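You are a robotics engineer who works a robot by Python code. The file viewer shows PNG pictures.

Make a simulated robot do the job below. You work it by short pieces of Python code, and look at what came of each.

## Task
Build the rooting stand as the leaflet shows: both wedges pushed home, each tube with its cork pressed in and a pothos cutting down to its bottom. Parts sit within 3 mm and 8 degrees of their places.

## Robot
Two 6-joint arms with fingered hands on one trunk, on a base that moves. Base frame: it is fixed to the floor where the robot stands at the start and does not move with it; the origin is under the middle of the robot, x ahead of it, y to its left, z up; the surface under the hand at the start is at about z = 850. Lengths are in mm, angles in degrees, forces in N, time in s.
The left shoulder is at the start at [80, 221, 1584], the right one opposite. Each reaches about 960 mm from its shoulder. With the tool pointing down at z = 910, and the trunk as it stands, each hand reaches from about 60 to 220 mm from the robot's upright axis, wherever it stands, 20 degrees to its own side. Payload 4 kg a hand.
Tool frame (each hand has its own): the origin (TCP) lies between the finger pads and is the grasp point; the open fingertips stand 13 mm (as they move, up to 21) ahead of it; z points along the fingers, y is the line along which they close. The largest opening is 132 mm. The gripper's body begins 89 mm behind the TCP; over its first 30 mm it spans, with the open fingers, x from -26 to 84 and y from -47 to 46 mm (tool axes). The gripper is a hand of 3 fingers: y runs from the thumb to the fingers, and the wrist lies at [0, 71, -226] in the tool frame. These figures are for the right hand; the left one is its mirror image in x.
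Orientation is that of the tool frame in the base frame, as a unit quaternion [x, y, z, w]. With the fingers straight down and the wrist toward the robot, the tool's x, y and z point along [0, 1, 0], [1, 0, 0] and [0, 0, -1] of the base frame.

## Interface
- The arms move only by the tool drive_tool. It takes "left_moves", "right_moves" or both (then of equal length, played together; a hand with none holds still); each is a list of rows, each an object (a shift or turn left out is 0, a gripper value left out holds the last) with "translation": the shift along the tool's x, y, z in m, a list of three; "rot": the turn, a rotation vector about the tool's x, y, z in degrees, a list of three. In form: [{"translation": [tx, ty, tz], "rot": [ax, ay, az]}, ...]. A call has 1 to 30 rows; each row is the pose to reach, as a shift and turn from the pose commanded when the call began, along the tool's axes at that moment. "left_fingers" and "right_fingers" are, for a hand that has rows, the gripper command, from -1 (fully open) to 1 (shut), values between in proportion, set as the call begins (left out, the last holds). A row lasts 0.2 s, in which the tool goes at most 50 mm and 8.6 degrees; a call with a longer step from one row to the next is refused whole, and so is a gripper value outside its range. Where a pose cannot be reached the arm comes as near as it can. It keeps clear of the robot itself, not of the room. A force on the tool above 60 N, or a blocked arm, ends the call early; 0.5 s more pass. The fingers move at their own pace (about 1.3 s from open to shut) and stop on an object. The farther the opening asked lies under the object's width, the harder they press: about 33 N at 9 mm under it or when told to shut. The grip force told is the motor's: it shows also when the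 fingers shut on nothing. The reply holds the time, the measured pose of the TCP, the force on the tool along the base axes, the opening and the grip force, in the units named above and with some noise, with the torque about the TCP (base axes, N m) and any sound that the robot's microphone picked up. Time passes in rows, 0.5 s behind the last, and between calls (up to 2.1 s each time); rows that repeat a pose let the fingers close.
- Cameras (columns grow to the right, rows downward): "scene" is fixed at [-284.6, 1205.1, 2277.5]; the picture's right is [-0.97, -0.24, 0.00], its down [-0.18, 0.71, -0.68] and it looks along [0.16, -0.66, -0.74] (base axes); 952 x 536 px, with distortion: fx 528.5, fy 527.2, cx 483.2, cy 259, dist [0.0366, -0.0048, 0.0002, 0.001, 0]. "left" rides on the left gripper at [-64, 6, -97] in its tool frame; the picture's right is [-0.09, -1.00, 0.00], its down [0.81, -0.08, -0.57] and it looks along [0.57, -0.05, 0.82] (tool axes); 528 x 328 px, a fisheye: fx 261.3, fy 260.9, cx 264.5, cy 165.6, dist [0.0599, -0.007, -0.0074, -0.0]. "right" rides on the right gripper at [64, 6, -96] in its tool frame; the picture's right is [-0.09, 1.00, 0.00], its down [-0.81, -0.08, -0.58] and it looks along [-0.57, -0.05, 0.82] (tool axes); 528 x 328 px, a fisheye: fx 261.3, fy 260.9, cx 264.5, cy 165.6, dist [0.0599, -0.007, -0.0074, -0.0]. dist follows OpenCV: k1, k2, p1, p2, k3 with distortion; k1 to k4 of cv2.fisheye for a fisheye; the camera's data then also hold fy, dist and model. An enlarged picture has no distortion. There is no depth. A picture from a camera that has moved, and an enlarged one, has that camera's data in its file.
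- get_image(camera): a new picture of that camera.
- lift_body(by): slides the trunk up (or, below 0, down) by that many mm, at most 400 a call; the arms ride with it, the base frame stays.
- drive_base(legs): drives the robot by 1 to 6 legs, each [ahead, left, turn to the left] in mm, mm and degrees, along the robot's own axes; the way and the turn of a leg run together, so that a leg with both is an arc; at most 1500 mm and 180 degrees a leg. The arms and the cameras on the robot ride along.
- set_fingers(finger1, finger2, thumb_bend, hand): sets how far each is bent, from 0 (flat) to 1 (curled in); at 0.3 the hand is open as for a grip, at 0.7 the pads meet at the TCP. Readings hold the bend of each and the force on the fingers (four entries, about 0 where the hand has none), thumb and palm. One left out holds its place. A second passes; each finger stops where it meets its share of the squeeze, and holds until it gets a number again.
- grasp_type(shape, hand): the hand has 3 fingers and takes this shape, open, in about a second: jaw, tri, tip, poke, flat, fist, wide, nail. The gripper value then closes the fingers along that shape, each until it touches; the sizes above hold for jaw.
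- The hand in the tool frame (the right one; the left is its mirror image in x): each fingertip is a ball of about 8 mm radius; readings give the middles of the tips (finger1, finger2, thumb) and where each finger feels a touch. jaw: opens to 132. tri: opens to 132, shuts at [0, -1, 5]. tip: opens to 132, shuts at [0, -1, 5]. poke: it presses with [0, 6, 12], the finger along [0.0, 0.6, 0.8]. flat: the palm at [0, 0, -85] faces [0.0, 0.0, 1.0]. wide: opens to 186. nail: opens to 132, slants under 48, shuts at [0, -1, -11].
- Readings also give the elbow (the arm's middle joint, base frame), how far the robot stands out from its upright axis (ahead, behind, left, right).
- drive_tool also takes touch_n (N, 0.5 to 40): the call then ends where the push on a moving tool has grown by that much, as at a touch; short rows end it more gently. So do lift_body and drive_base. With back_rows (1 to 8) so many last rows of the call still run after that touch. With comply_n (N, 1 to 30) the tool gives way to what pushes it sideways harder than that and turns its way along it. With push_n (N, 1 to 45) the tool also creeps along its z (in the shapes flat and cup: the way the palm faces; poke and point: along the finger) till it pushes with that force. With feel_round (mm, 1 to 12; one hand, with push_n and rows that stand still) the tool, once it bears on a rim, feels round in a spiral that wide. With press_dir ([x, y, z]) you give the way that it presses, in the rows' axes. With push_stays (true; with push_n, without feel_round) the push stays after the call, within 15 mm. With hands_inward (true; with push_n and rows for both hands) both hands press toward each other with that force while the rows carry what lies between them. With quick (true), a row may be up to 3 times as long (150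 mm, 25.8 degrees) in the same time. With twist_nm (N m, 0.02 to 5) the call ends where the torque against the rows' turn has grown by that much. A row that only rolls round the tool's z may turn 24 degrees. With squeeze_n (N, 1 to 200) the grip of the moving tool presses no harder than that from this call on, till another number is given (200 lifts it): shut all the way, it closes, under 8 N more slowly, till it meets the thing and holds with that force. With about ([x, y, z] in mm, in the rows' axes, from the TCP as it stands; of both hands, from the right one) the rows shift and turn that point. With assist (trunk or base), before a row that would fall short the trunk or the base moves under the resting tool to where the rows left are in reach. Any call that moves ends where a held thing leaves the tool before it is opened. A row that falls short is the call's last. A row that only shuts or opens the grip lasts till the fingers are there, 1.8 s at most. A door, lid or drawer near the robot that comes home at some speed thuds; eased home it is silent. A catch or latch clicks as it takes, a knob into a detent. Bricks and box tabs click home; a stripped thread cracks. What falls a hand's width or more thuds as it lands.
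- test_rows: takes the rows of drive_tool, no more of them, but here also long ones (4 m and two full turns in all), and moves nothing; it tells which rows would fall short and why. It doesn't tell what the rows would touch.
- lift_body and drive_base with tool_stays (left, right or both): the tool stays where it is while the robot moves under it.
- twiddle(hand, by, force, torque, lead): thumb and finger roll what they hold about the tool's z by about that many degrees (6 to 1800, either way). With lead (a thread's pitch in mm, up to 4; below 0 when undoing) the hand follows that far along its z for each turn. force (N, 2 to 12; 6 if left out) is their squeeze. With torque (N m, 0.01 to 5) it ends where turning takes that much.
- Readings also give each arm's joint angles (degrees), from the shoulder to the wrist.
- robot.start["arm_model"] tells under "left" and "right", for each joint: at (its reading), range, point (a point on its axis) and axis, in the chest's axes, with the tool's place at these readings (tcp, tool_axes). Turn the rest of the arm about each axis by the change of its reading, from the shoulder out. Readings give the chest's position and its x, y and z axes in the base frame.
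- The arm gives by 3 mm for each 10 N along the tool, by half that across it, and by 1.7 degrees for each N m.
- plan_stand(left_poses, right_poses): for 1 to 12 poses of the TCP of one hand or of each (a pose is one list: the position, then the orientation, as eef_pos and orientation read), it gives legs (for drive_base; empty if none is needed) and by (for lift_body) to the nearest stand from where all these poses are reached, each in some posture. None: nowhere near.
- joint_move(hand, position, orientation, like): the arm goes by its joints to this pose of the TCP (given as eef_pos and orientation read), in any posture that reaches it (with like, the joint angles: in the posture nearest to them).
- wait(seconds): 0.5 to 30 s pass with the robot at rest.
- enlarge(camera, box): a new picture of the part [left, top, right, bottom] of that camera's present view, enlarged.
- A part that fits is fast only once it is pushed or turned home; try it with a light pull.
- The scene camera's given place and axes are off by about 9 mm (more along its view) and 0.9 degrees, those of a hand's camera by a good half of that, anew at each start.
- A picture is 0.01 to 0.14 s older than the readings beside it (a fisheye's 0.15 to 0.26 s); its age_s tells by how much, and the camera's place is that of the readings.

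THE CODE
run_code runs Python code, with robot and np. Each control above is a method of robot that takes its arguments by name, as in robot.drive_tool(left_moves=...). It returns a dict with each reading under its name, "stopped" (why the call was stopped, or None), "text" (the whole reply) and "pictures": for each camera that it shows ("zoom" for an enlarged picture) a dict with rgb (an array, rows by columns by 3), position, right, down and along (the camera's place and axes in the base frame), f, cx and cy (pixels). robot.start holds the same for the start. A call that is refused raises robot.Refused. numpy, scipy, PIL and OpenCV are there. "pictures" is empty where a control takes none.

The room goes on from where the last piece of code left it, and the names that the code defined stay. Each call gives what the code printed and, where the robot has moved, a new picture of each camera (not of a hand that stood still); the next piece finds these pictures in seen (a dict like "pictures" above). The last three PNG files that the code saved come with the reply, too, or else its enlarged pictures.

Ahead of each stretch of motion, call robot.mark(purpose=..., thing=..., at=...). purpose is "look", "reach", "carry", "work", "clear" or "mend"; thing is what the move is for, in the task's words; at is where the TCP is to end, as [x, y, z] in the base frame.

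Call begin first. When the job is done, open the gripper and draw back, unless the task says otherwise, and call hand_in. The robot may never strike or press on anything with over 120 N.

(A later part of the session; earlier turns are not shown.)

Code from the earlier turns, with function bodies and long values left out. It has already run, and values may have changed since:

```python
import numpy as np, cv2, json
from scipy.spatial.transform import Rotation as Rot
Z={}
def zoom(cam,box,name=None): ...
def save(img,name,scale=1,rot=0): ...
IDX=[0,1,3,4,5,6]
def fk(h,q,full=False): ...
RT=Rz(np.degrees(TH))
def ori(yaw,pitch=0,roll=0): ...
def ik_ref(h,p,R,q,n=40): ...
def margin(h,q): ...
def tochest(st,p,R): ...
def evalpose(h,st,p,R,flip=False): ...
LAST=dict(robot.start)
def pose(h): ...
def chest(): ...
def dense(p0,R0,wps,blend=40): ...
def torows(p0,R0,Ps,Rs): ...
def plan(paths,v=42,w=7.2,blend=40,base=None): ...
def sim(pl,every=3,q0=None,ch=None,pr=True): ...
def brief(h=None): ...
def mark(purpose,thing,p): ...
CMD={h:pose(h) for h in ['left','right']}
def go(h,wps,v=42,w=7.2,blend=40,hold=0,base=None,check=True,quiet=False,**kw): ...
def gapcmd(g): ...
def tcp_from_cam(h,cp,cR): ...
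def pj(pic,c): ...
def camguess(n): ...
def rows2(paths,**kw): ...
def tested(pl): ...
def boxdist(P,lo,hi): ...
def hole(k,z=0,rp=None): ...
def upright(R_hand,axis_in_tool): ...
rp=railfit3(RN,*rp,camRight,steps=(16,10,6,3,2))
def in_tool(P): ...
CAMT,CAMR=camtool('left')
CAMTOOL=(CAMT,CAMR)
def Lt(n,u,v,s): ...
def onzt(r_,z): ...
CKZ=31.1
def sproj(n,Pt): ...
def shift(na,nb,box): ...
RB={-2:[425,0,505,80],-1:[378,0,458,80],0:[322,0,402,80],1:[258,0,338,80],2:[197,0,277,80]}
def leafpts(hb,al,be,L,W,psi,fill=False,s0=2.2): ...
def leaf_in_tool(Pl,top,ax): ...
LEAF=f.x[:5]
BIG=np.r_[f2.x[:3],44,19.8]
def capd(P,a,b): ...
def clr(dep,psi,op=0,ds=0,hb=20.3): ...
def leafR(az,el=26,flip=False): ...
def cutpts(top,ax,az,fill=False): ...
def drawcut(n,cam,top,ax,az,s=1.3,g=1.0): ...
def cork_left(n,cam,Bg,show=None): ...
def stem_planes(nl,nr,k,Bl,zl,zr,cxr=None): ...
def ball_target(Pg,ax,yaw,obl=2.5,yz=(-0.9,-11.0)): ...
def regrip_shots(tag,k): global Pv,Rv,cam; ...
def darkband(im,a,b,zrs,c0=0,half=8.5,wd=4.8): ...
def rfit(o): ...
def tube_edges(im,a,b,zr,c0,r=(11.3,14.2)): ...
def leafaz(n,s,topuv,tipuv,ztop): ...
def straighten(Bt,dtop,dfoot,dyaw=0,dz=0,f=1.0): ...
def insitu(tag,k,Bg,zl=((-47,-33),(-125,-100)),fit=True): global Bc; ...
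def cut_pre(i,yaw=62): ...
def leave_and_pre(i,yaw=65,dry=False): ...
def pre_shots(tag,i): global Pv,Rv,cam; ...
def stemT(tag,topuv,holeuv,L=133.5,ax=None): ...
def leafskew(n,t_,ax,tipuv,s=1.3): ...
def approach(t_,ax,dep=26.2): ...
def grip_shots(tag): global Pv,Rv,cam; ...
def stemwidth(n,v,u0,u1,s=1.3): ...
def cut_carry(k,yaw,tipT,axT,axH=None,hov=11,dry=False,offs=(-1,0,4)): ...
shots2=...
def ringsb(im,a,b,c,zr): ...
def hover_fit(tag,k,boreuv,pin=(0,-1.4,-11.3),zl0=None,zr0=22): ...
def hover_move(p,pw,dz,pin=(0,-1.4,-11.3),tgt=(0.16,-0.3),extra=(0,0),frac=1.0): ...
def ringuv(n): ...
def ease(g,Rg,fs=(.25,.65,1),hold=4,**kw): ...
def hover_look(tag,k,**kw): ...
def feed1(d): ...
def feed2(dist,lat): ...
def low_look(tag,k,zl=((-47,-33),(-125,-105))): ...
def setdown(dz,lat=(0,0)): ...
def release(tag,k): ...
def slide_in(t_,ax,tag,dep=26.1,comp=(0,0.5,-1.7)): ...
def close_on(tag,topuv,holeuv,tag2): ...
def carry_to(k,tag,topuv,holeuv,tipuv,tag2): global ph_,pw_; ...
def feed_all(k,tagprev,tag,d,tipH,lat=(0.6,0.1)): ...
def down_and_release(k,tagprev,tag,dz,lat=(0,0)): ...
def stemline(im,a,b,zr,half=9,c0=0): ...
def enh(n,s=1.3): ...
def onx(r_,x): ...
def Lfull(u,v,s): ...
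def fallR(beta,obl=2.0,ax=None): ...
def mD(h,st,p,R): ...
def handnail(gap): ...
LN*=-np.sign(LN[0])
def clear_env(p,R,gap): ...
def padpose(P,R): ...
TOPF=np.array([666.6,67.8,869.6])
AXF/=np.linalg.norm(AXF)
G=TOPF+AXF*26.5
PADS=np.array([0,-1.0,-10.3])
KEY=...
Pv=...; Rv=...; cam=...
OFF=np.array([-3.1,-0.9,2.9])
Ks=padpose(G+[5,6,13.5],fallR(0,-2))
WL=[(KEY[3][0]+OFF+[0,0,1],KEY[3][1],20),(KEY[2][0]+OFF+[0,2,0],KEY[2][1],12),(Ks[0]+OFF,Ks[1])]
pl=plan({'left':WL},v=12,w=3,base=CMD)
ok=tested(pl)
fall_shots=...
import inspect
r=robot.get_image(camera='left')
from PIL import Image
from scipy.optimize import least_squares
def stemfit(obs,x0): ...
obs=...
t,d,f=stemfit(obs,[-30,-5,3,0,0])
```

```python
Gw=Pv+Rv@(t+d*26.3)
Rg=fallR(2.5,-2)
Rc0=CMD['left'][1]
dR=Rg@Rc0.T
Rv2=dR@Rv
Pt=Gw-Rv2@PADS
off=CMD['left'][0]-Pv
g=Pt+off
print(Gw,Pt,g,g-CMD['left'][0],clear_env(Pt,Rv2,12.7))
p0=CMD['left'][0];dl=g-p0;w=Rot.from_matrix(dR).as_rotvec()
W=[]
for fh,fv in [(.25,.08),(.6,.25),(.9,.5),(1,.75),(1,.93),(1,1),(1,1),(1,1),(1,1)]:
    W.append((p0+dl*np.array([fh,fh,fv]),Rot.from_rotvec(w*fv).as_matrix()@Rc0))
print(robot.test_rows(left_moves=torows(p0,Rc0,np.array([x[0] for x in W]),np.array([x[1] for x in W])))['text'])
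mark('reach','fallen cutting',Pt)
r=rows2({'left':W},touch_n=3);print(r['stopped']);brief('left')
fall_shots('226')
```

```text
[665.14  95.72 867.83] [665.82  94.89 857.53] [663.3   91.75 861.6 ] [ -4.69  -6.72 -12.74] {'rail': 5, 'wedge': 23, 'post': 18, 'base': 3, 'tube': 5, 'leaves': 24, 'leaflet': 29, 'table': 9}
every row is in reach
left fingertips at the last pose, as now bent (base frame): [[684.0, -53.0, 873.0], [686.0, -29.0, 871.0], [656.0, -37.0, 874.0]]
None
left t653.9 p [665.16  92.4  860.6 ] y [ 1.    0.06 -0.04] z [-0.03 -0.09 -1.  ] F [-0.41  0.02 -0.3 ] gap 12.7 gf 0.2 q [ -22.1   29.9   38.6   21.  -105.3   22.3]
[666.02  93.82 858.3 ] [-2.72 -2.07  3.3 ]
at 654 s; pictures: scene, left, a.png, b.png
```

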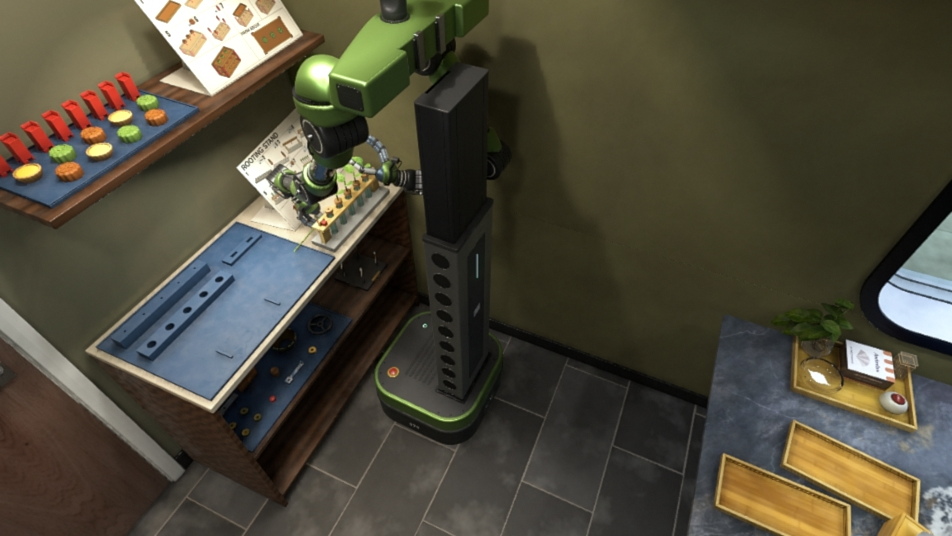

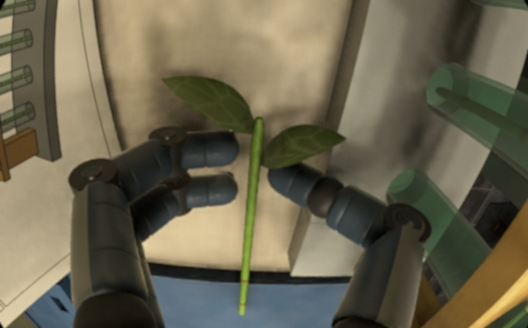

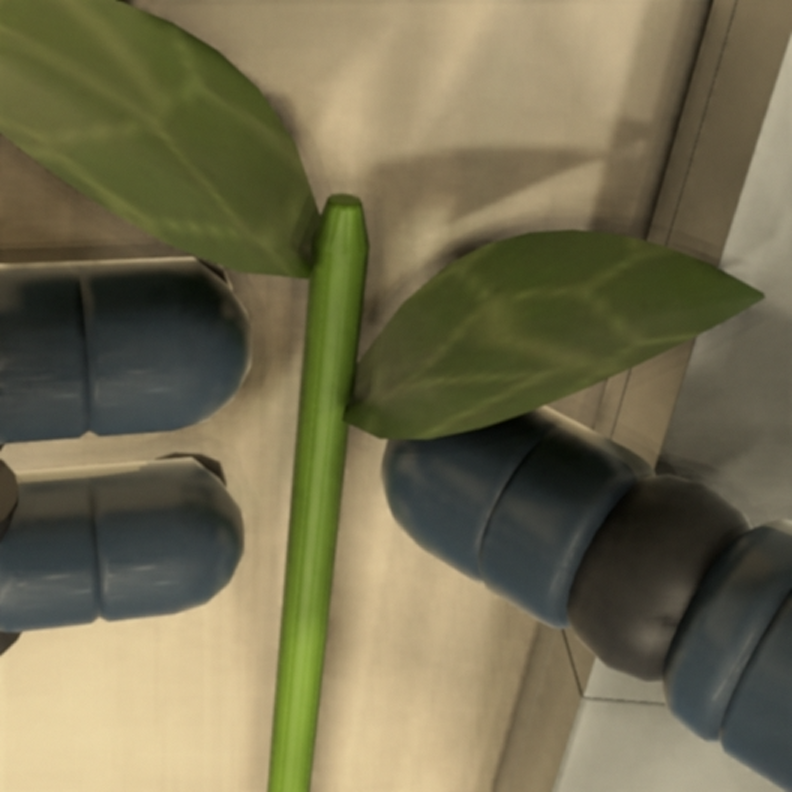

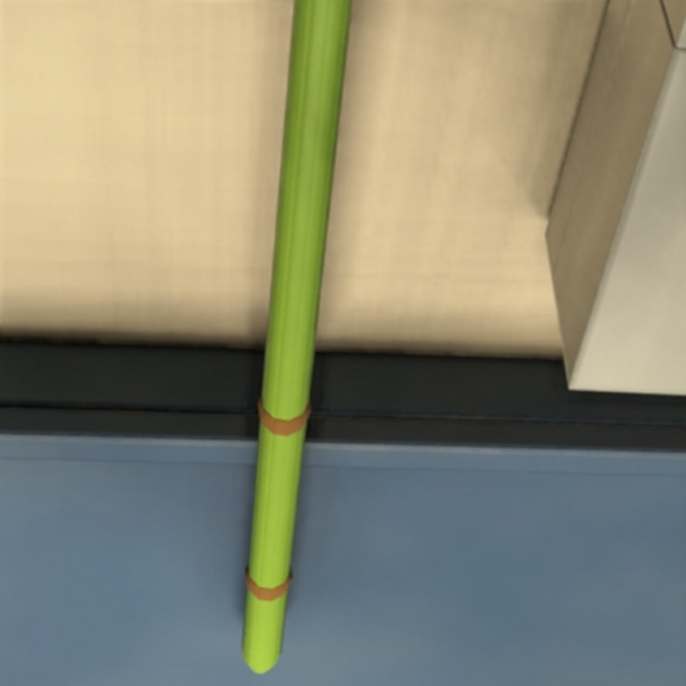

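```python
obs=[(Lt('L226a',344,201,1.5),0),(Lt('L226b',285,411,1.3),174.1-57.6),(Lt('L226b',268,577,1.3),174.1-22),(Lt('L226b',261,657,1.3),174.1-1.5)]
t2,d2,f=stemfit(obs,[-26,-1,-10,0,0]);print(t2,d2,f, 'at x=0',t2+d2*(-t2[0]/d2[0]))
print('world',Pv+Rv@t2,Rv@d2,Pv+Rv@(t2+d2*174.1))
print('pred from last',in_tool(np.array([666.73,69.51,869.36])))
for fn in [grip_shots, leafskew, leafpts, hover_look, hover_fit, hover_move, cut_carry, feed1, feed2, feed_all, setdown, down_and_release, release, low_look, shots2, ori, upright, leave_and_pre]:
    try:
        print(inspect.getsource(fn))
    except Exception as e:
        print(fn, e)
print(RB)
```

```text
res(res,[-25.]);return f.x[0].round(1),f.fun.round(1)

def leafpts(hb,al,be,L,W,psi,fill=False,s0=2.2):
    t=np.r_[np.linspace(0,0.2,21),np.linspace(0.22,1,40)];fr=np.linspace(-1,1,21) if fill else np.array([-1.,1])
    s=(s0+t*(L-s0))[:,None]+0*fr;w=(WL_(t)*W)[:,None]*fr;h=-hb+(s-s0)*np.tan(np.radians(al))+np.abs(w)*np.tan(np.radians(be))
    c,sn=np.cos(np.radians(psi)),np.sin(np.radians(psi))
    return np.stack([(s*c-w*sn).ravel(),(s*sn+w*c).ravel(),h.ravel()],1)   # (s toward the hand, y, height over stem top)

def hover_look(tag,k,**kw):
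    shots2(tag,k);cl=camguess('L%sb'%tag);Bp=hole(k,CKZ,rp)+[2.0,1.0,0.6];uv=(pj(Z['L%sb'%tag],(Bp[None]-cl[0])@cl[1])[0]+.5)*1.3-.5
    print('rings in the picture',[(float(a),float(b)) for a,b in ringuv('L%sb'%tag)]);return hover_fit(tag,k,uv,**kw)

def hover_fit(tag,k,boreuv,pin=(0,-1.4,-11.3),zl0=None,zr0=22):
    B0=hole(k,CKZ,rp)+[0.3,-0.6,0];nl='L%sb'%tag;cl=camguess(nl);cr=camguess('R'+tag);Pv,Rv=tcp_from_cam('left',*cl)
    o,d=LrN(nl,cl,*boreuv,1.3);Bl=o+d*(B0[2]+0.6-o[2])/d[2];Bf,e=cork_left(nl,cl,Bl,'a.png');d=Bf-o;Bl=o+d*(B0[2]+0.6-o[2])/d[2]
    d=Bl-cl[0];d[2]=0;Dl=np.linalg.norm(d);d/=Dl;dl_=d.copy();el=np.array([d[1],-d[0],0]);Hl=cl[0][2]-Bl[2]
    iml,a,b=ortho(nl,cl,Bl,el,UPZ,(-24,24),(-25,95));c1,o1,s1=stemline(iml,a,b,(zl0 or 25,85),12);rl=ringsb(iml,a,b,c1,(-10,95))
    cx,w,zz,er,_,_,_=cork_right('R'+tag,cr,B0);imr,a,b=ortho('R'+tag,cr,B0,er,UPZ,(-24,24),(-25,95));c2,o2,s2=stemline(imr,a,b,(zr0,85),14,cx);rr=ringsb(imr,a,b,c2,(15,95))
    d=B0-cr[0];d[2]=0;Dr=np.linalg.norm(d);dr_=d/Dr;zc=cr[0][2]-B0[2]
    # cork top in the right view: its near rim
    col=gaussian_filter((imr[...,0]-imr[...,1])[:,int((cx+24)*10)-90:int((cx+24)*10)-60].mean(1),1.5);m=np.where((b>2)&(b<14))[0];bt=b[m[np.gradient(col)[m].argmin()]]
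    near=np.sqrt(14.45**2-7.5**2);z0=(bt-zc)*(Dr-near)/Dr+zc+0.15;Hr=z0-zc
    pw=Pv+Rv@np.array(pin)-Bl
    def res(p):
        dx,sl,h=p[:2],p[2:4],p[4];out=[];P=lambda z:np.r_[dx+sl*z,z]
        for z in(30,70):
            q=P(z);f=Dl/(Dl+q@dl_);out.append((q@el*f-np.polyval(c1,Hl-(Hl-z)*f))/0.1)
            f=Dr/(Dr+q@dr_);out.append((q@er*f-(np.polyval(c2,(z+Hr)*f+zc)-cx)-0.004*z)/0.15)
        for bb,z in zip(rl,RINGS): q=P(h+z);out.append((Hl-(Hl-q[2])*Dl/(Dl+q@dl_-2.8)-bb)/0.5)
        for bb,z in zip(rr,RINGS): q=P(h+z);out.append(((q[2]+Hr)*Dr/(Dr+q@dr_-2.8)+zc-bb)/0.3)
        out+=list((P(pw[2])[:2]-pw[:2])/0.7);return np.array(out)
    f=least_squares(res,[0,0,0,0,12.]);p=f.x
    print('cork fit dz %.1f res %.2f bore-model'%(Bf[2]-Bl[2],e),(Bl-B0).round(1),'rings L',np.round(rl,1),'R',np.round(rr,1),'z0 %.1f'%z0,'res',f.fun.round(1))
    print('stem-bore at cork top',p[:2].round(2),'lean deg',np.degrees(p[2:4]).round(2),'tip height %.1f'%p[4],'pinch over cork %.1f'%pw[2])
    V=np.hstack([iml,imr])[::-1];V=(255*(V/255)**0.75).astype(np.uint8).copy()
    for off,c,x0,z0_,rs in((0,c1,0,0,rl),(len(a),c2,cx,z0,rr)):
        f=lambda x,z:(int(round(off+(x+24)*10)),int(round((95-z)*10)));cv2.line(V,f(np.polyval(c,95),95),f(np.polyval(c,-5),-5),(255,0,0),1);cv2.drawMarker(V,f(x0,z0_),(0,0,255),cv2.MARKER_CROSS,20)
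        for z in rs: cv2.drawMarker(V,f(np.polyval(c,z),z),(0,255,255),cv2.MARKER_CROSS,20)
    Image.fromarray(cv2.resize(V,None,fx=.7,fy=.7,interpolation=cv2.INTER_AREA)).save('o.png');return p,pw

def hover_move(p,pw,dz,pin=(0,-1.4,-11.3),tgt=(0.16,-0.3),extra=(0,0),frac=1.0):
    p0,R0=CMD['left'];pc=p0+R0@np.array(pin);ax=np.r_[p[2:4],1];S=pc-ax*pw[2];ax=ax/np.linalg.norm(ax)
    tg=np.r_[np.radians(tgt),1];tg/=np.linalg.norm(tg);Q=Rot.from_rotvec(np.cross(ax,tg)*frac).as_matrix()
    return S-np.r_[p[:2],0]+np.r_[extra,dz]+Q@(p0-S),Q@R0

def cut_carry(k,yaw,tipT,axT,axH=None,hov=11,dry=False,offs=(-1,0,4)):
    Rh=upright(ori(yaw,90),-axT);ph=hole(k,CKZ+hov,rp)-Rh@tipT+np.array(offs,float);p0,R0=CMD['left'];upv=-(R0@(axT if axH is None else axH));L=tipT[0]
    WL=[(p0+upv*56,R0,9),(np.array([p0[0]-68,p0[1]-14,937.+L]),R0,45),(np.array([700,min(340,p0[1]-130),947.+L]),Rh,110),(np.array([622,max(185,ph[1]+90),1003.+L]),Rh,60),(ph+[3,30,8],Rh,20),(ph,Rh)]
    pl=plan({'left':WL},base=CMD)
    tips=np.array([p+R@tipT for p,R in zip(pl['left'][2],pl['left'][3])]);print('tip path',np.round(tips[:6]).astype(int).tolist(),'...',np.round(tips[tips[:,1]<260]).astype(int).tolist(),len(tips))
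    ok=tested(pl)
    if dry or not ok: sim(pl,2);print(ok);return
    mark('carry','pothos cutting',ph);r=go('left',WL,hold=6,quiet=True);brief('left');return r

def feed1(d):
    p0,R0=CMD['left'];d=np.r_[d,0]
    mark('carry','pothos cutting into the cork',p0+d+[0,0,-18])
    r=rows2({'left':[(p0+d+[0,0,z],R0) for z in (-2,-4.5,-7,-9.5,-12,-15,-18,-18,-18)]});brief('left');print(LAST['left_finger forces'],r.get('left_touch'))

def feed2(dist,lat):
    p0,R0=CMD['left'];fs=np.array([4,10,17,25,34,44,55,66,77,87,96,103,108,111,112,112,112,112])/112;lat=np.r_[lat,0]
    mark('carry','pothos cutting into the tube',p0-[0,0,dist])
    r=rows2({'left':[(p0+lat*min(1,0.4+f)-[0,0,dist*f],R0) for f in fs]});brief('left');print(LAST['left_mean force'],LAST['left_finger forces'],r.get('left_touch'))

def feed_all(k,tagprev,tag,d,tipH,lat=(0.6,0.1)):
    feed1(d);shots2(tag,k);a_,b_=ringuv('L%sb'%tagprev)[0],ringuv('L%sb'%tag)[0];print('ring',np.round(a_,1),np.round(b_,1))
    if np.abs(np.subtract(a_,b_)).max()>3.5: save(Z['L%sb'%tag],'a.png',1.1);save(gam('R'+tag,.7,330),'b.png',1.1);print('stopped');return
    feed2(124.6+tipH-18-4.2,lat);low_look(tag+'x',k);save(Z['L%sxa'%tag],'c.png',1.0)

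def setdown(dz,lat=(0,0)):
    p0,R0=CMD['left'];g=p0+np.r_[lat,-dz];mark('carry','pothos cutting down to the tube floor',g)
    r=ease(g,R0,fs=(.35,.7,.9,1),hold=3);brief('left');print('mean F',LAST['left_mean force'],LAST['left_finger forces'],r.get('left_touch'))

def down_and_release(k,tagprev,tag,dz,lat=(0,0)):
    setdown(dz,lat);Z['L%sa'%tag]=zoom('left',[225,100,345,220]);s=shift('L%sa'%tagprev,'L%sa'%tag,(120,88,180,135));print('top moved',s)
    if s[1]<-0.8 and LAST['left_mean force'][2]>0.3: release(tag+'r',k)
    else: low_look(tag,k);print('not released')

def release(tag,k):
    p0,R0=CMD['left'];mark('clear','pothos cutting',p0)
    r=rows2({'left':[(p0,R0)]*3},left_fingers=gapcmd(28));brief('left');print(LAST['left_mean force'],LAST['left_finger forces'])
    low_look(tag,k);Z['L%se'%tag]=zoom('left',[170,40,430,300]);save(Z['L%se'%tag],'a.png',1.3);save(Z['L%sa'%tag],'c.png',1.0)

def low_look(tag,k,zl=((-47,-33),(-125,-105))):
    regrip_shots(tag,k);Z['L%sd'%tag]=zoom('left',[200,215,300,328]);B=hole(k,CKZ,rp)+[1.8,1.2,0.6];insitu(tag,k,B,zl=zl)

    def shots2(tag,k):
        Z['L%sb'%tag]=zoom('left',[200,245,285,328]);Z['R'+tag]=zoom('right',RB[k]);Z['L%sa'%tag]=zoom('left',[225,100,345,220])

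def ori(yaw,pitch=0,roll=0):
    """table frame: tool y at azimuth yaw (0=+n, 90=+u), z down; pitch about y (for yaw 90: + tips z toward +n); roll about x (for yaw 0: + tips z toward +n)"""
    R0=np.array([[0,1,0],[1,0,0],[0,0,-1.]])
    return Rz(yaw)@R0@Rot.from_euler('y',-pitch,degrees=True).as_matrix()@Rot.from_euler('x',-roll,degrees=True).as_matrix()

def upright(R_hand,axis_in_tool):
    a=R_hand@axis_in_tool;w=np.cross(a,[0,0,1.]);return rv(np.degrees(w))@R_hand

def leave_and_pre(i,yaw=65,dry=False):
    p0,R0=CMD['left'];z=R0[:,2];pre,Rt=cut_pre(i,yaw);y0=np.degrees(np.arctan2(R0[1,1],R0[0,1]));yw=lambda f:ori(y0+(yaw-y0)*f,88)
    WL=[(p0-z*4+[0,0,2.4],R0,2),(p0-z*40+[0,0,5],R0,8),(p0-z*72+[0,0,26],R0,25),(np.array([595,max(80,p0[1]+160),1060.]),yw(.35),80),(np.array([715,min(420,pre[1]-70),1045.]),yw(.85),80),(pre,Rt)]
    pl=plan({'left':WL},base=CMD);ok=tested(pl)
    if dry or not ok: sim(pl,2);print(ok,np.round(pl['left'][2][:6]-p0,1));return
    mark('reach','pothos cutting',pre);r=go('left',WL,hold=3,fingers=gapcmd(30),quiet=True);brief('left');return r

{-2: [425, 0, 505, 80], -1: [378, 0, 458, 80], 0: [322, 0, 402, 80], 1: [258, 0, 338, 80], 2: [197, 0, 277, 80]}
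at 654 s; pictures: none, as the robot has not moved
```

```python
print(t2,d2,f, 'at x=0',t2+d2*(-t2[0]/d2[0]))
print('world',Pv+Rv@t2,Rv@d2,Pv+Rv@(t2+d2*174.1))
print('pred from last',in_tool(np.array([666.73,69.51,869.36])))
```

```text
[-26.61  -0.87 -10.  ] [ 1.   -0.   -0.03] [ 0.1 -0.  -0.  -0.2  0.   0.4  0.1 -0.2 -0.3  0.   0.1 -0. ] at x=0 [  0.    -0.87 -10.76]
world [667.05  68.2  870.6 ] [-0.06  1.   -0.06] [656.74 241.69 860.39]
pred from last [-25.18  -1.07  -8.88]
at 654 s; pictures: none, as the robot has not moved
```

```python
p0,R0=CMD['left']
mark('reach','fallen cutting',p0)
r=rows2({'left':[(p0,R0)]*6},left_fingers=gapcmd(0.8),squeeze_n=2);print(r['stopped']);brief('left');print(LAST['left_mean force'],LAST['left_finger forces'],r.get('left_touch'))
fall_shots('227')
```

```text
None
left t655.6 p [665.26  92.42 860.7 ] y [ 1.    0.06 -0.04] z [-0.03 -0.09 -1.  ] F [0.9  0.59 0.2 ] gap 2.8 gf 1.9 q [ -22.1   29.9   38.7   21.  -105.4   22.3]
[0.13, 0.02, 0.15] [0.9, 0.8, 0.0, 0.0, 1.6, 0.0] [[-11.9, 3.2, -9.7], [11.1, 1.9, -10.2], [-0.2, -1.8, -10.4]]
[666.02  93.82 858.4 ] [-2.72 -2.07  3.2 ]
at 656 s; pictures: scene, left, a.png, b.png
```

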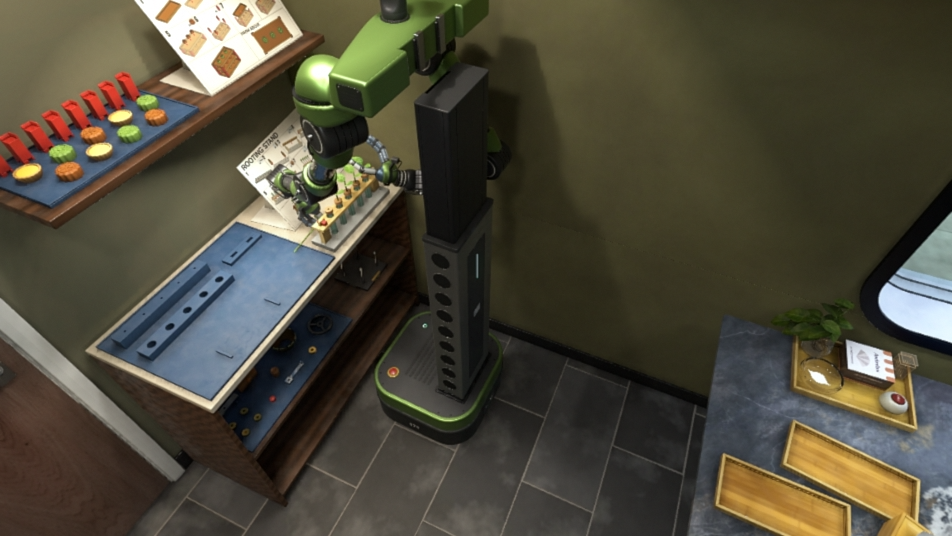

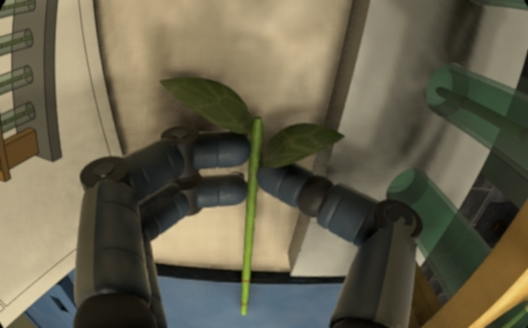

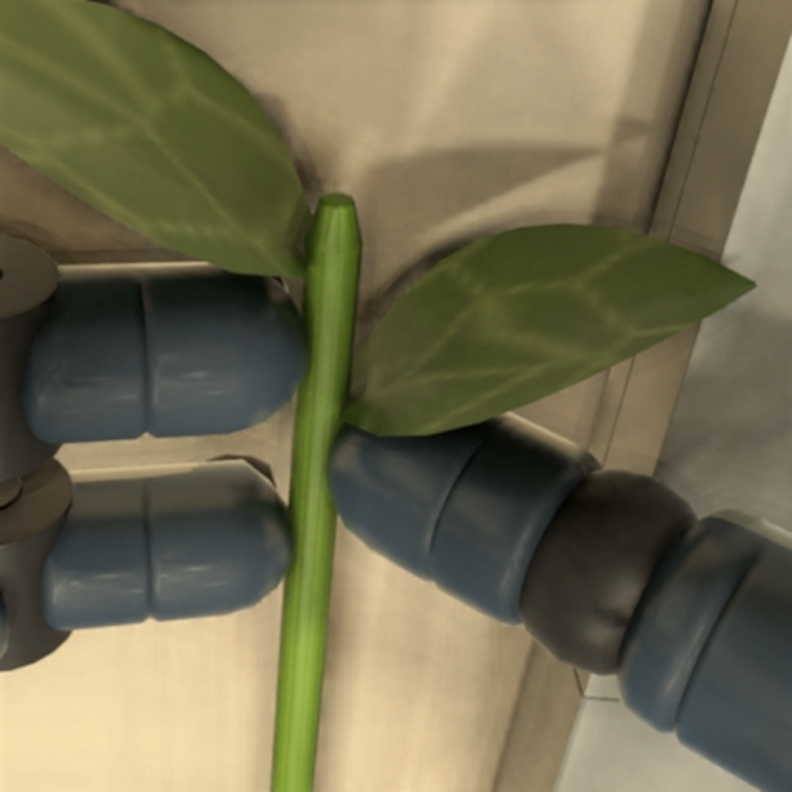

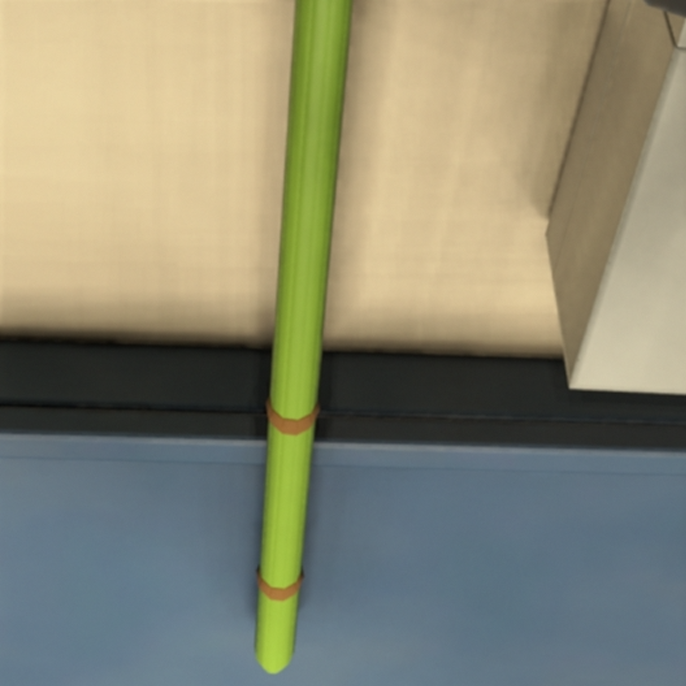

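```python
obs=[(Lt('L227a',337,200,1.5),0),(Lt('L227b',293,411,1.3),174.1-57.6),(Lt('L227b',280,577,1.3),174.1-22),(Lt('L227b',274,657,1.3),174.1-1.5)]
t3,d3,f=stemfit(obs,[-26,-1,-10,0,0]);print(t3,d3*100,f, 'at x=0',t3+d3*(-t3[0]/d3[0]))
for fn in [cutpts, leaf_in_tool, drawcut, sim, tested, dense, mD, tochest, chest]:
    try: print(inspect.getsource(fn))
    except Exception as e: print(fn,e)
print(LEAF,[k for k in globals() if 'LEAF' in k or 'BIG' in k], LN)
for k in globals().copy():
    if 'LEAF' in k or 'BIG' in k: print(k,globals()[k])
print(LAST['robot x, y, heading'],chest()[0],CMD['right'])
```

```text
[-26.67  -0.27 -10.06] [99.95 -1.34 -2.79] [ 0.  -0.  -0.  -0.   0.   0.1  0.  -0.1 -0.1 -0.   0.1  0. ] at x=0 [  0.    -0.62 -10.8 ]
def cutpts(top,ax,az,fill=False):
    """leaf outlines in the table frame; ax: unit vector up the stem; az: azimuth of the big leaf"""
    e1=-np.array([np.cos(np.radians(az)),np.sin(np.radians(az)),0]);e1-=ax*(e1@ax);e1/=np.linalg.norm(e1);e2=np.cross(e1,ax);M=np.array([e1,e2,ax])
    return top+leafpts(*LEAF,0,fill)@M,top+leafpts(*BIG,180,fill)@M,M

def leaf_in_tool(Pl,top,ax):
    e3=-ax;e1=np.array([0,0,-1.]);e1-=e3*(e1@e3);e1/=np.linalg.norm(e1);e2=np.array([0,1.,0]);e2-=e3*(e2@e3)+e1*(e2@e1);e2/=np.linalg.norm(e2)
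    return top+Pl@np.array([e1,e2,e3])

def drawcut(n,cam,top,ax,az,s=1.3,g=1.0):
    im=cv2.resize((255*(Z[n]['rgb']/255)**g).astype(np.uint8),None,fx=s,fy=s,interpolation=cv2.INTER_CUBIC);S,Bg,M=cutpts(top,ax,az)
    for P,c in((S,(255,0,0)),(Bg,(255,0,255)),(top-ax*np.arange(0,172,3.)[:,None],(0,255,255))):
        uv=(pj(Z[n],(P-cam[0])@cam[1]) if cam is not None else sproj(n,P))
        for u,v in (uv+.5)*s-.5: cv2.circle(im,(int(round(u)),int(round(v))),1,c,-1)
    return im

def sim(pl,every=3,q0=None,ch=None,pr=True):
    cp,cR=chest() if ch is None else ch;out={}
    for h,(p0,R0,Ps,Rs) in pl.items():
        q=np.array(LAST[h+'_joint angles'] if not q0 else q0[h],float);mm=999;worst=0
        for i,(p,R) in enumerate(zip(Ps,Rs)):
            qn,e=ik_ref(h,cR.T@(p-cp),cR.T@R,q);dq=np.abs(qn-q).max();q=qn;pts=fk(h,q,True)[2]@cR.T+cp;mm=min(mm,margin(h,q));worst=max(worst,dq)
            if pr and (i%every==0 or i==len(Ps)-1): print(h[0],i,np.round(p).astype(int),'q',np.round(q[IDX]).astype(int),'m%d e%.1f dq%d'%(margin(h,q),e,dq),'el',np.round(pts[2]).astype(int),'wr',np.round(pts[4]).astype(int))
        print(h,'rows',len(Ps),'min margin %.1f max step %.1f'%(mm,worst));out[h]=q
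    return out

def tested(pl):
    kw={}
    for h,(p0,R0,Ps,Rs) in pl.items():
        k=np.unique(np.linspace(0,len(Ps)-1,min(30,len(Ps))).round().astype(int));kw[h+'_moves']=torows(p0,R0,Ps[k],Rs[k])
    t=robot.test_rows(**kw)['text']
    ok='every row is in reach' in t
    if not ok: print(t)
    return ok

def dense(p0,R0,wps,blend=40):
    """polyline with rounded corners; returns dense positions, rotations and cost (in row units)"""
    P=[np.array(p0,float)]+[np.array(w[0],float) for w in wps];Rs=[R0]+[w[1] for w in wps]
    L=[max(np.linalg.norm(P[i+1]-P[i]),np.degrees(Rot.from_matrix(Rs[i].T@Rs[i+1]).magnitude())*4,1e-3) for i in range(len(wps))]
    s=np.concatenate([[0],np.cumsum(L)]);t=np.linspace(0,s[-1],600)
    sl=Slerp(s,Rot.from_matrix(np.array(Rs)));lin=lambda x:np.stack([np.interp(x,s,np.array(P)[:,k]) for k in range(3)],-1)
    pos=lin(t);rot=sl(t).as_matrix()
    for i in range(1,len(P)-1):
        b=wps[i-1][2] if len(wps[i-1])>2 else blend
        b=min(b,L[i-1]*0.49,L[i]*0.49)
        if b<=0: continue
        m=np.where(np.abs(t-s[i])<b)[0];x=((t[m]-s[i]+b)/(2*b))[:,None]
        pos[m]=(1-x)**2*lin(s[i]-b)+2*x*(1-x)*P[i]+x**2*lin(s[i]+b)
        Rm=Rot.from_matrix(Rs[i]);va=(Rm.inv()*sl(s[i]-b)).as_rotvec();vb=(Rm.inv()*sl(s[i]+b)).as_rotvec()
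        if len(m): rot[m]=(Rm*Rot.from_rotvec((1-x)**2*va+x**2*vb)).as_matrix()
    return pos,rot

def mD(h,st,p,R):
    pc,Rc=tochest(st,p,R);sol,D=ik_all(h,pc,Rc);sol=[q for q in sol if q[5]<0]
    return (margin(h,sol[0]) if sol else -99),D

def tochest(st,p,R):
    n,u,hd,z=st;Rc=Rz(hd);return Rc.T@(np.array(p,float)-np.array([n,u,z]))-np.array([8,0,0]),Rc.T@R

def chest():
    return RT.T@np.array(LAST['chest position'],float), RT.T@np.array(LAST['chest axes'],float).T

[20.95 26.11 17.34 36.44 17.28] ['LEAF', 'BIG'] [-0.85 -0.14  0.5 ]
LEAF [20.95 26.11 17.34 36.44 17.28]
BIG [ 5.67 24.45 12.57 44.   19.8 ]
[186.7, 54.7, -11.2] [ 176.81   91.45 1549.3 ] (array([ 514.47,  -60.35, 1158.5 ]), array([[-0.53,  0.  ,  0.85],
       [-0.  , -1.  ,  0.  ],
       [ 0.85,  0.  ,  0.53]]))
at 656 s; pictures: none, as the robot has not moved
```

```python
axT=d3.copy();tipT=t3+d3*174.1
def skewfit(n,tipuv,s,t_,ax,par,ps0):
    def res(p):
        P=leaf_in_tool(leafpts(*par,p[0]),t_,ax)[-1];return ((pj(Z[n],(P[None]-CAMT)@CAMR)[0]+.5)*s-.5-np.array(tipuv))
    f=least_squares(res,[ps0]);return f.x[0].round(1),f.fun.round(1)
print(skewfit('L227a',(756,284),1.5,t3,d3,LEAF,-90.))
Rh=upright(ori(-2.5,92),-axT);ph=hole(2,CKZ+11,rp)-Rh@tipT;print(ph,Rh)
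for n_ in (137,150,172):
  for zc in (1281,1400,1550):
    print(n_,zc,[ (u_,[int(mD('left',(n_,u_,0,zc),ph+[0,0,dz],Rh)[0]) for dz in (10,-60,-136)]) for u_ in (90,150,200,250,300)])
print(evalpose('left',(137,300,0,1281),ph,Rh));print(evalpose('left',(137,200,0,1281),ph,Rh));print(evalpose('left',(172,90.5,0,1550),ph,Rh))
print(evalpose('left',(137,300,0,1281),ph-[0,0,136],Rh));print(evalpose('left',(137,200,0,1281),ph-[0,0,136],Rh))
print(chest(),RT.T@np.array([186.7,54.7,0]))
```

```text
(np.float64(-86.8), array([-4.7,  2.2]))
[ 582.41   84.3  1140.96] [[ 0.01  1.   -0.04]
 [-0.03 -0.04 -1.  ]
 [-1.    0.01  0.03]]
137 1281 [(90, [-4, -9, -13]), (150, [0, -3, -6]), (200, [4, 1, -1]), (250, [8, 6, 4]), (300, [12, 10, 9])]
137 1400 [(90, [-12, -15, -17]), (150, [-5, -8, -9]), (200, [0, -2, -3]), (250, [4, 3, 2]), (300, [9, 8, 8])]
137 1550 [(90, [-17, -15, -9]), (150, [-9, -8, -3]), (200, [-3, -2, 2]), (250, [2, 3, -99]), (300, [8, 8, -99])]
150 1281 [(90, [-3, -8, -13]), (150, [1, -2, -6]), (200, [5, 2, 0]), (250, [9, 6, 4]), (300, [13, 11, 9])]
150 1400 [(90, [-12, -15, -16]), (150, [-5, -7, -9]), (200, [0, -1, -2]), (250, [5, 4, 3]), (300, [10, 9, 8])]
150 1550 [(90, [-16, -15, -10]), (150, [-9, -8, -3]), (200, [-2, -2, 1]), (250, [3, 3, 7]), (300, [8, 9, -99])]
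172 1281 [(90, [-2, -8, -13]), (150, [2, -2, -5]), (200, [6, 3, 0]), (250, [10, 7, 5]), (300, [14, 12, 11])]
172 1400 [(90, [-11, -15, -16]), (150, [-4, -7, -8]), (200, [1, 0, -1]), (250, [6, 5, 4]), (300, [11, 10, 10])]
172 1550 [(90, [-16, -16, -11]), (150, [-8, -7, -4]), (200, [-1, -1, 1]), (250, [4, 4, 7]), (300, [10, 10, 12])]
m  12 D 514 q[ -26   26  101  101 -103   37] el[388 435 960] wr[ 655  307 1136]
m   4 D 481 q[ -14   21  109  110 -111   42] el[377 378 946] wr[ 655  307 1136]
m -16 D 582 q[  -1    4   84   90 -132   -2] el[ 314  310 1180] wr[ 655  307 1136]
m   9 D 567 q[ -26   18   88   96 -106   16] el[350 454 938] wr[ 655  307 1000]
m  -1 D 538 q[ -14   13   96  101 -116   20] el[330 390 925] wr[ 655  307 1000]
(array([ 176.81,   91.45, 1549.3 ]), array([[ 1., -0.,  0.],
       [ 0.,  1., -0.],
       [-0.,  0.,  1.]])) [172.2   90.52   0.  ]
at 656 s; pictures: none, as the robot has not moved
```

```python
sts=[(172,90.5,0,1549.3),(155,200,0,1549.3),(137,310,0,1549.3),(137,310,0,1400),(137,310,0,1281)]
for X in [(610,200,1150),(620,230,1150),(630,260,1130),(640,300,1100)]:
    for yaw in (0,15,30,45):
        R=upright(ori(yaw,92),-axT)
        print(X,yaw,[(int(m),int(D)) for m,D in (mD('left',s,np.array(X,float),R) for s in sts)])
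```

```text
(610, 200, 1150) 0 [(-30, 599), (-15, 601), (-2, 623), (0, 538), (5, 493)]
(610, 200, 1150) 15 [(-18, 560), (-2, 557), (13, 577), (14, 485), (17, 434)]
(610, 200, 1150) 30 [(-6, 520), (13, 517), (31, 538), (29, 436), (18, 379)]
(610, 200, 1150) 45 [(8, 484), (32, 483), (44, 508), (21, 399), (10, 335)]
(620, 230, 1150) 0 [(-33, 613), (-19, 609), (-5, 626), (-3, 542), (2, 497)]
(620, 230, 1150) 15 [(-22, 574), (-6, 566), (8, 580), (10, 488), (14, 438)]
(620, 230, 1150) 30 [(-10, 534), (8, 525), (26, 539), (26, 438), (18, 382)]
(620, 230, 1150) 45 [(3, 496), (25, 489), (44, 507), (21, 398), (10, 334)]
(630, 260, 1130) 0 [(-35, 641), (-22, 632), (-9, 644), (-7, 557), (-1, 508)]
(630, 260, 1130) 15 [(-25, 603), (-10, 590), (4, 599), (6, 504), (10, 450)]
(630, 260, 1130) 30 [(-14, 564), (3, 550), (21, 558), (21, 455), (21, 394)]
(630, 260, 1130) 45 [(0, 526), (20, 513), (41, 524), (24, 413), (11, 345)]
(640, 300, 1100) 0 [(-36, 679), (-25, 665), (-13, 670), (-13, 579), (-7, 526)]
(640, 300, 1100) 15 [(-28, 644), (-15, 625), (0, 627), (0, 528), (4, 470)]
(640, 300, 1100) 30 [(-18, 606), (-2, 585), (14, 586), (15, 479), (17, 414)]
(640, 300, 1100) 45 [(-5, 568), (13, 549), (33, 552), (29, 437), (15, 364)]
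at 656 s; pictures: none, as the robot has not moved
```

```python
CUTT=np.vstack([leaf_in_tool(leafpts(*LEAF,-88.,True),t3,d3),leaf_in_tool(leafpts(*BIG,92.,True),t3,d3),t3+d3*np.linspace(0,174,30)[:,None]])
def cutclear(p,R):
    Pw=CUTT@R.T+p;P=Pw-[584.2,-16.8,950.6];o={}
    o['rail']=boxdist(P,[-25,-187,-12],[25,187,0]).min();o['wedge']=boxdist(P,[-31,147,0],[21,174,19]).min();o['post']=boxdist(P,[-10,140,-83],[10,182,-11]).min();o['base']=boxdist(P,[-50,-187,-100],[50,187,-82]).min()
    o['leaflet']=np.where(Pw[:,1]<178,(Pw-[729.22,143.23,851])@LN,999).min();o['table']=(Pw[:,2]-np.where(Pw[:,1]>190,859.5,850)).min()
    return {k:int(round(v)) for k,v in o.items()}
off=CMD['left'][0]-Pv;print(off,OFF)
X=np.array([615,215,1140.]);RX=upright(ori(48,92),-axT)
WL=[(KEY[1][0]+OFF+[-1,0,0],KEY[1][1],6)]+[(KEY[i][0]+OFF,KEY[i][1],25) for i in (2,3,4,5)]+[(KEY[6][0]+OFF,KEY[6][1],50),(X,RX)]
def show(WL,v=42,w=7.2):
    pl=plan({'left':WL},v,w,base=CMD);cp,cR=chest();q=np.array(LAST['left_joint angles'],float)
    for p,R in zip(*pl['left'][2:]):
        qn,e=ik_ref('left',cR.T@(p-cp),cR.T@R,q);dq=np.abs(qn-q).max();q=qn;pv=p-off;ce=clear_env(pv,R,3);cc=cutclear(pv,R);k1=min(ce,key=ce.get);k2=min(cc,key=cc.get);pts=fk('left',q,True)[2]@cR.T+cp
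        print(np.round(p).astype(int),np.round(q[IDX]).astype(int),'m%d e%.0f dq%d'%(margin('left',q),e,dq),k1,ce[k1],'|',k2,cc[k2],'tip',np.round(pv+R@tipT).astype(int),'wr',np.round(pts[4]).astype(int),'el',np.round(pts[2]).astype(int))
    print(tested(pl));return pl
pl=show(WL)
```

```text
[-2.72 -2.07  3.2 ] [-3.1 -0.9  2.9]
[667  95 872] [ -22   27   45   21 -107   23] m7 e0 dq6 rail 4 | base 8 tip [658 244 871] wr [ 735  119 1097] el [ 442  236 1235]
[677 116 876] [ -20   22   56   18 -107   22] m7 e0 dq10 rail 8 | table 13 tip [668 265 872] wr [ 723  142 1107] el [ 416  253 1216]
[680 156 878] [ -16   17   63   16 -108   17] m6 e0 dq7 rail 8 | table 12 tip [671 305 871] wr [ 712  185 1110] el [ 393  273 1203]
[677 196 883] [ -11   12   72   13 -108   13] m6 e0 dq9 rail 19 | table 16 tip [667 345 875] wr [ 691  226 1117] el [ 361  290 1190]
[670 229 903] [  -6    5   84   12 -108    7] m6 e0 dq11 wedge 35 | table 29 tip [662 378 889] wr [ 660  267 1136] el [ 320  305 1180]
[663 248 931] [  -1    0   93   14 -108    0] m6 e0 dq9 wedge 59 | table 45 tip [661 397 905] wr [ 633  304 1158] el [ 289  311 1175]
[656 258 959] [   4   -3  100   17 -110   -6] m5 e0 dq6 rail 87 | table 61 tip [661 404 921] wr [ 612  336 1179] el [ 269  313 1173]
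[651 261 983] [   8   -5  104   23 -111   -9] m3 e0 dq6 rail 93 | table 69 tip [658 402 928] wr [ 598  362 1190] el [ 257  313 1173]
[ 647  257 1000] [  11   -6  105   30 -112  -10] m2 e0 dq6 rail 94 | table 70 tip [651 391 929] wr [ 588  380 1193] el [ 251  312 1173]
[ 643  252 1015] [  14   -7  106   37 -113   -9] m2 e0 dq6 rail 97 | table 71 tip [644 378 930] wr [ 578  395 1192] el [ 245  311 1173]
[ 640  248 1031] [  17   -8  107   44 -113   -8] m2 e0 dq6 wedge 101 | table 73 tip [638 363 932] wr [ 568  407 1190] el [ 239  308 1173]
[ 636  243 1047] [  19   -9  107   51 -113   -7] m1 e0 dq6 wedge 105 | table 76 tip [632 346 935] wr [ 557  418 1185] el [ 232  306 1173]
[ 633  238 1062] [  21  -10  107   58 -113   -6] m2 e0 dq6 wedge 111 | table 80 tip [627 328 940] wr [ 547  425 1179] el [ 225  302 1174]
[ 629  234 1078] [  22  -11  107   65 -112   -5] m2 e0 dq6 wedge 118 | table 87 tip [622 308 946] wr [ 536  430 1171] el [ 218  299 1174]
[ 626  229 1094] [  23  -13  107   71 -111   -4] m3 e0 dq6 wedge 126 | table 95 tip [618 288 954] wr [ 525  432 1163] el [ 210  294 1175]
[ 622  224 1109] [  24  -14  106   78 -110   -4] m5 e0 dq6 wedge 135 | rail 97 tip [615 267 964] wr [ 515  430 1153] el [ 201  290 1177]
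[ 618  219 1125] [  24  -16  106   84 -108   -3] m7 e0 dq6 wedge 146 | rail 79 tip [612 245 976] wr [ 504  426 1144] el [ 192  286 1178]
[ 616  216 1136] [  24  -17  106   89 -106   -3] m8 e0 dq4 wedge 155 | rail 69 tip [610 230 985] wr [ 497  421 1137] el [ 185  283 1180]
[ 615  215 1140] [  23  -17  106   90 -106   -3] m9 e0 dq1 wedge 158 | rail 66 tip [609 224 989] wr [ 495  418 1135] el [ 182  282 1180]
True
at 656 s; pictures: scene
```

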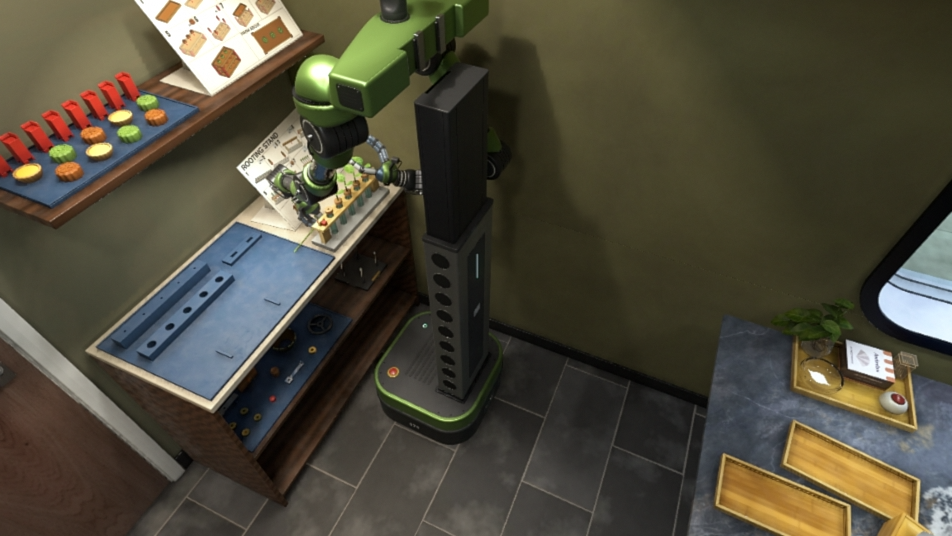

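```python
Z['S228']=zoom('scene',[190,190,350,320])
tips=np.array([p-off+R@tipT for p,R in zip(*pl['left'][2:])])
im=cv2.resize(Z['S228']['rgb'],None,fx=1.3,fy=1.3,interpolation=cv2.INTER_CUBIC)
for P,c in ((np.c_[tips[:,:2],np.full(len(tips),857.)],(255,0,0)),(tips,(255,255,0))):
    for u,v in (sproj('S228',P)+.5)*1.3-.5: cv2.circle(im,(int(round(u)),int(round(v))),3,c,-1)
Image.fromarray(im).save('a.png')
```

```text
at 656 s; pictures: a.png
```

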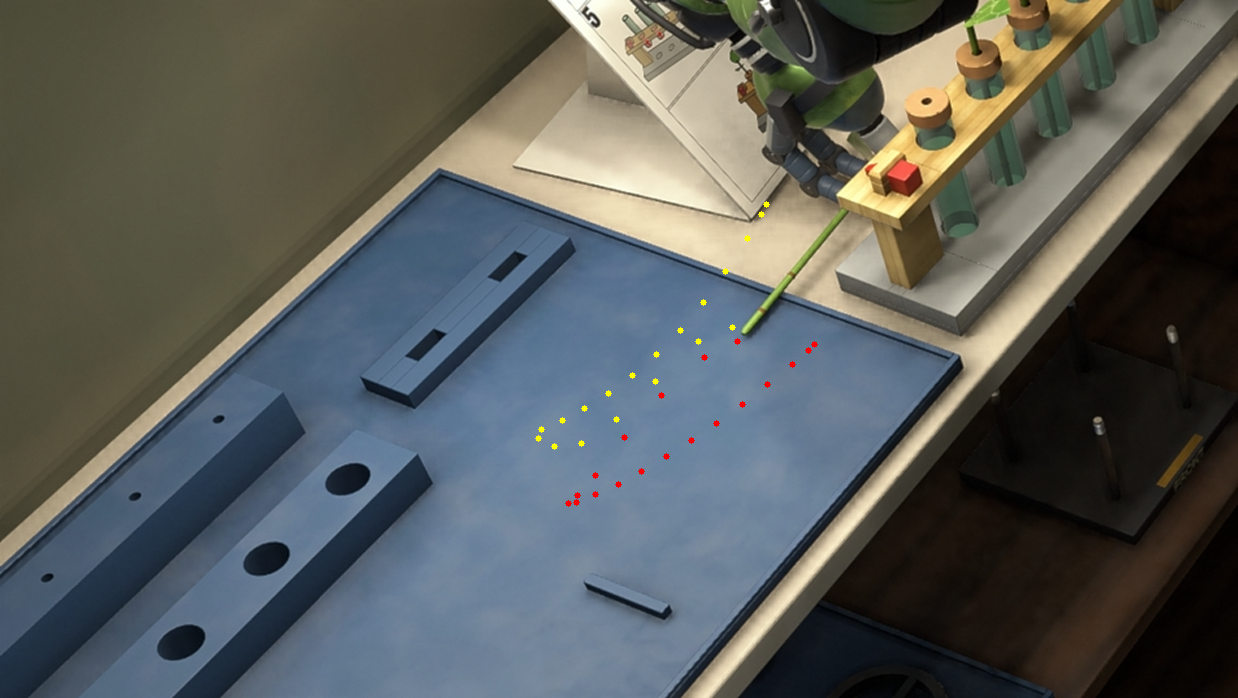

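```python
WL1=[(KEY[1][0]+OFF+[-1,0,1],KEY[1][1],6),(KEY[2][0]+OFF+[0,0,2],KEY[2][1])]
pl=show(WL1,v=9,w=2)
mark('carry','fallen cutting',WL1[-1][0])
r=go('left',WL1,v=9,w=2,hold=3,quiet=True);print(r['stopped']);brief('left');print(LAST['left_finger forces'],r.get('left_touch'))
fall_shots('229')
print(shift('L227a','L229a',(190,110,260,180)),ringuv('L227b'),ringuv('L229b'))
```

```text
[664  92 865] [ -22   30   39   21 -106   22] m9 e0 dq0 rail 6 | base 2 tip [656 242 864] wr [ 741  116 1087] el [ 457  230 1246]
[666  94 871] [ -22   28   44   21 -107   23] m7 e0 dq5 rail 4 | base 7 tip [657 243 870] wr [ 737  118 1096] el [ 445  234 1237]
[669  99 875] [ -22   26   49   20 -108   23] m7 e0 dq4 rail 4 | base 11 tip [660 248 873] wr [ 732  123 1101] el [ 435  240 1229]
[672 105 876] [ -21   24   52   19 -108   23] m7 e0 dq3 rail 5 | base 14 tip [663 255 874] wr [ 728  130 1105] el [ 426  245 1223]
[676 111 878] [ -20   23   55   19 -108   22] m7 e0 dq3 rail 7 | table 15 tip [667 261 874] wr [ 724  137 1108] el [ 419  250 1218]
[678 116 879] [ -20   22   57   18 -107   22] m7 e0 dq1 rail 8 | table 15 tip [669 265 875] wr [ 722  142 1110] el [ 413  253 1215]
[679 117 879] [ -20   21   58   18 -107   22] m7 e0 dq0 rail 9 | table 15 tip [670 267 875] wr [ 720  144 1110] el [ 411  255 1214]
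True
None
left t657.7 p [679.83 117.8  878.7 ] y [0.99 0.07 0.13] z [ 0.13 -0.09 -0.99] F [ 1.04 -0.1  -0.6 ] gap 2.8 gf 1.6 q [ -20.1   20.4   59.    17.6 -107.6   22.5]
[0.8, 0.8, 0.1, 0.1, 1.6, 0.0] [[-12.2, 1.2, -9.8], [10.6, 1.8, -10.7], [0.4, -3.0, -10.4]]
[682.33 120.13 876.27] [-3.09 -2.75  2.78]
[-0.15  1.28] [(np.float64(225.6), np.float64(326.2)), (np.float64(214.0), np.float64(452.9))] [(np.float64(222.1), np.float64(321.2)), (np.float64(211.9), np.float64(449.5))]
at 658 s; pictures: scene, left, a.png, b.png
```

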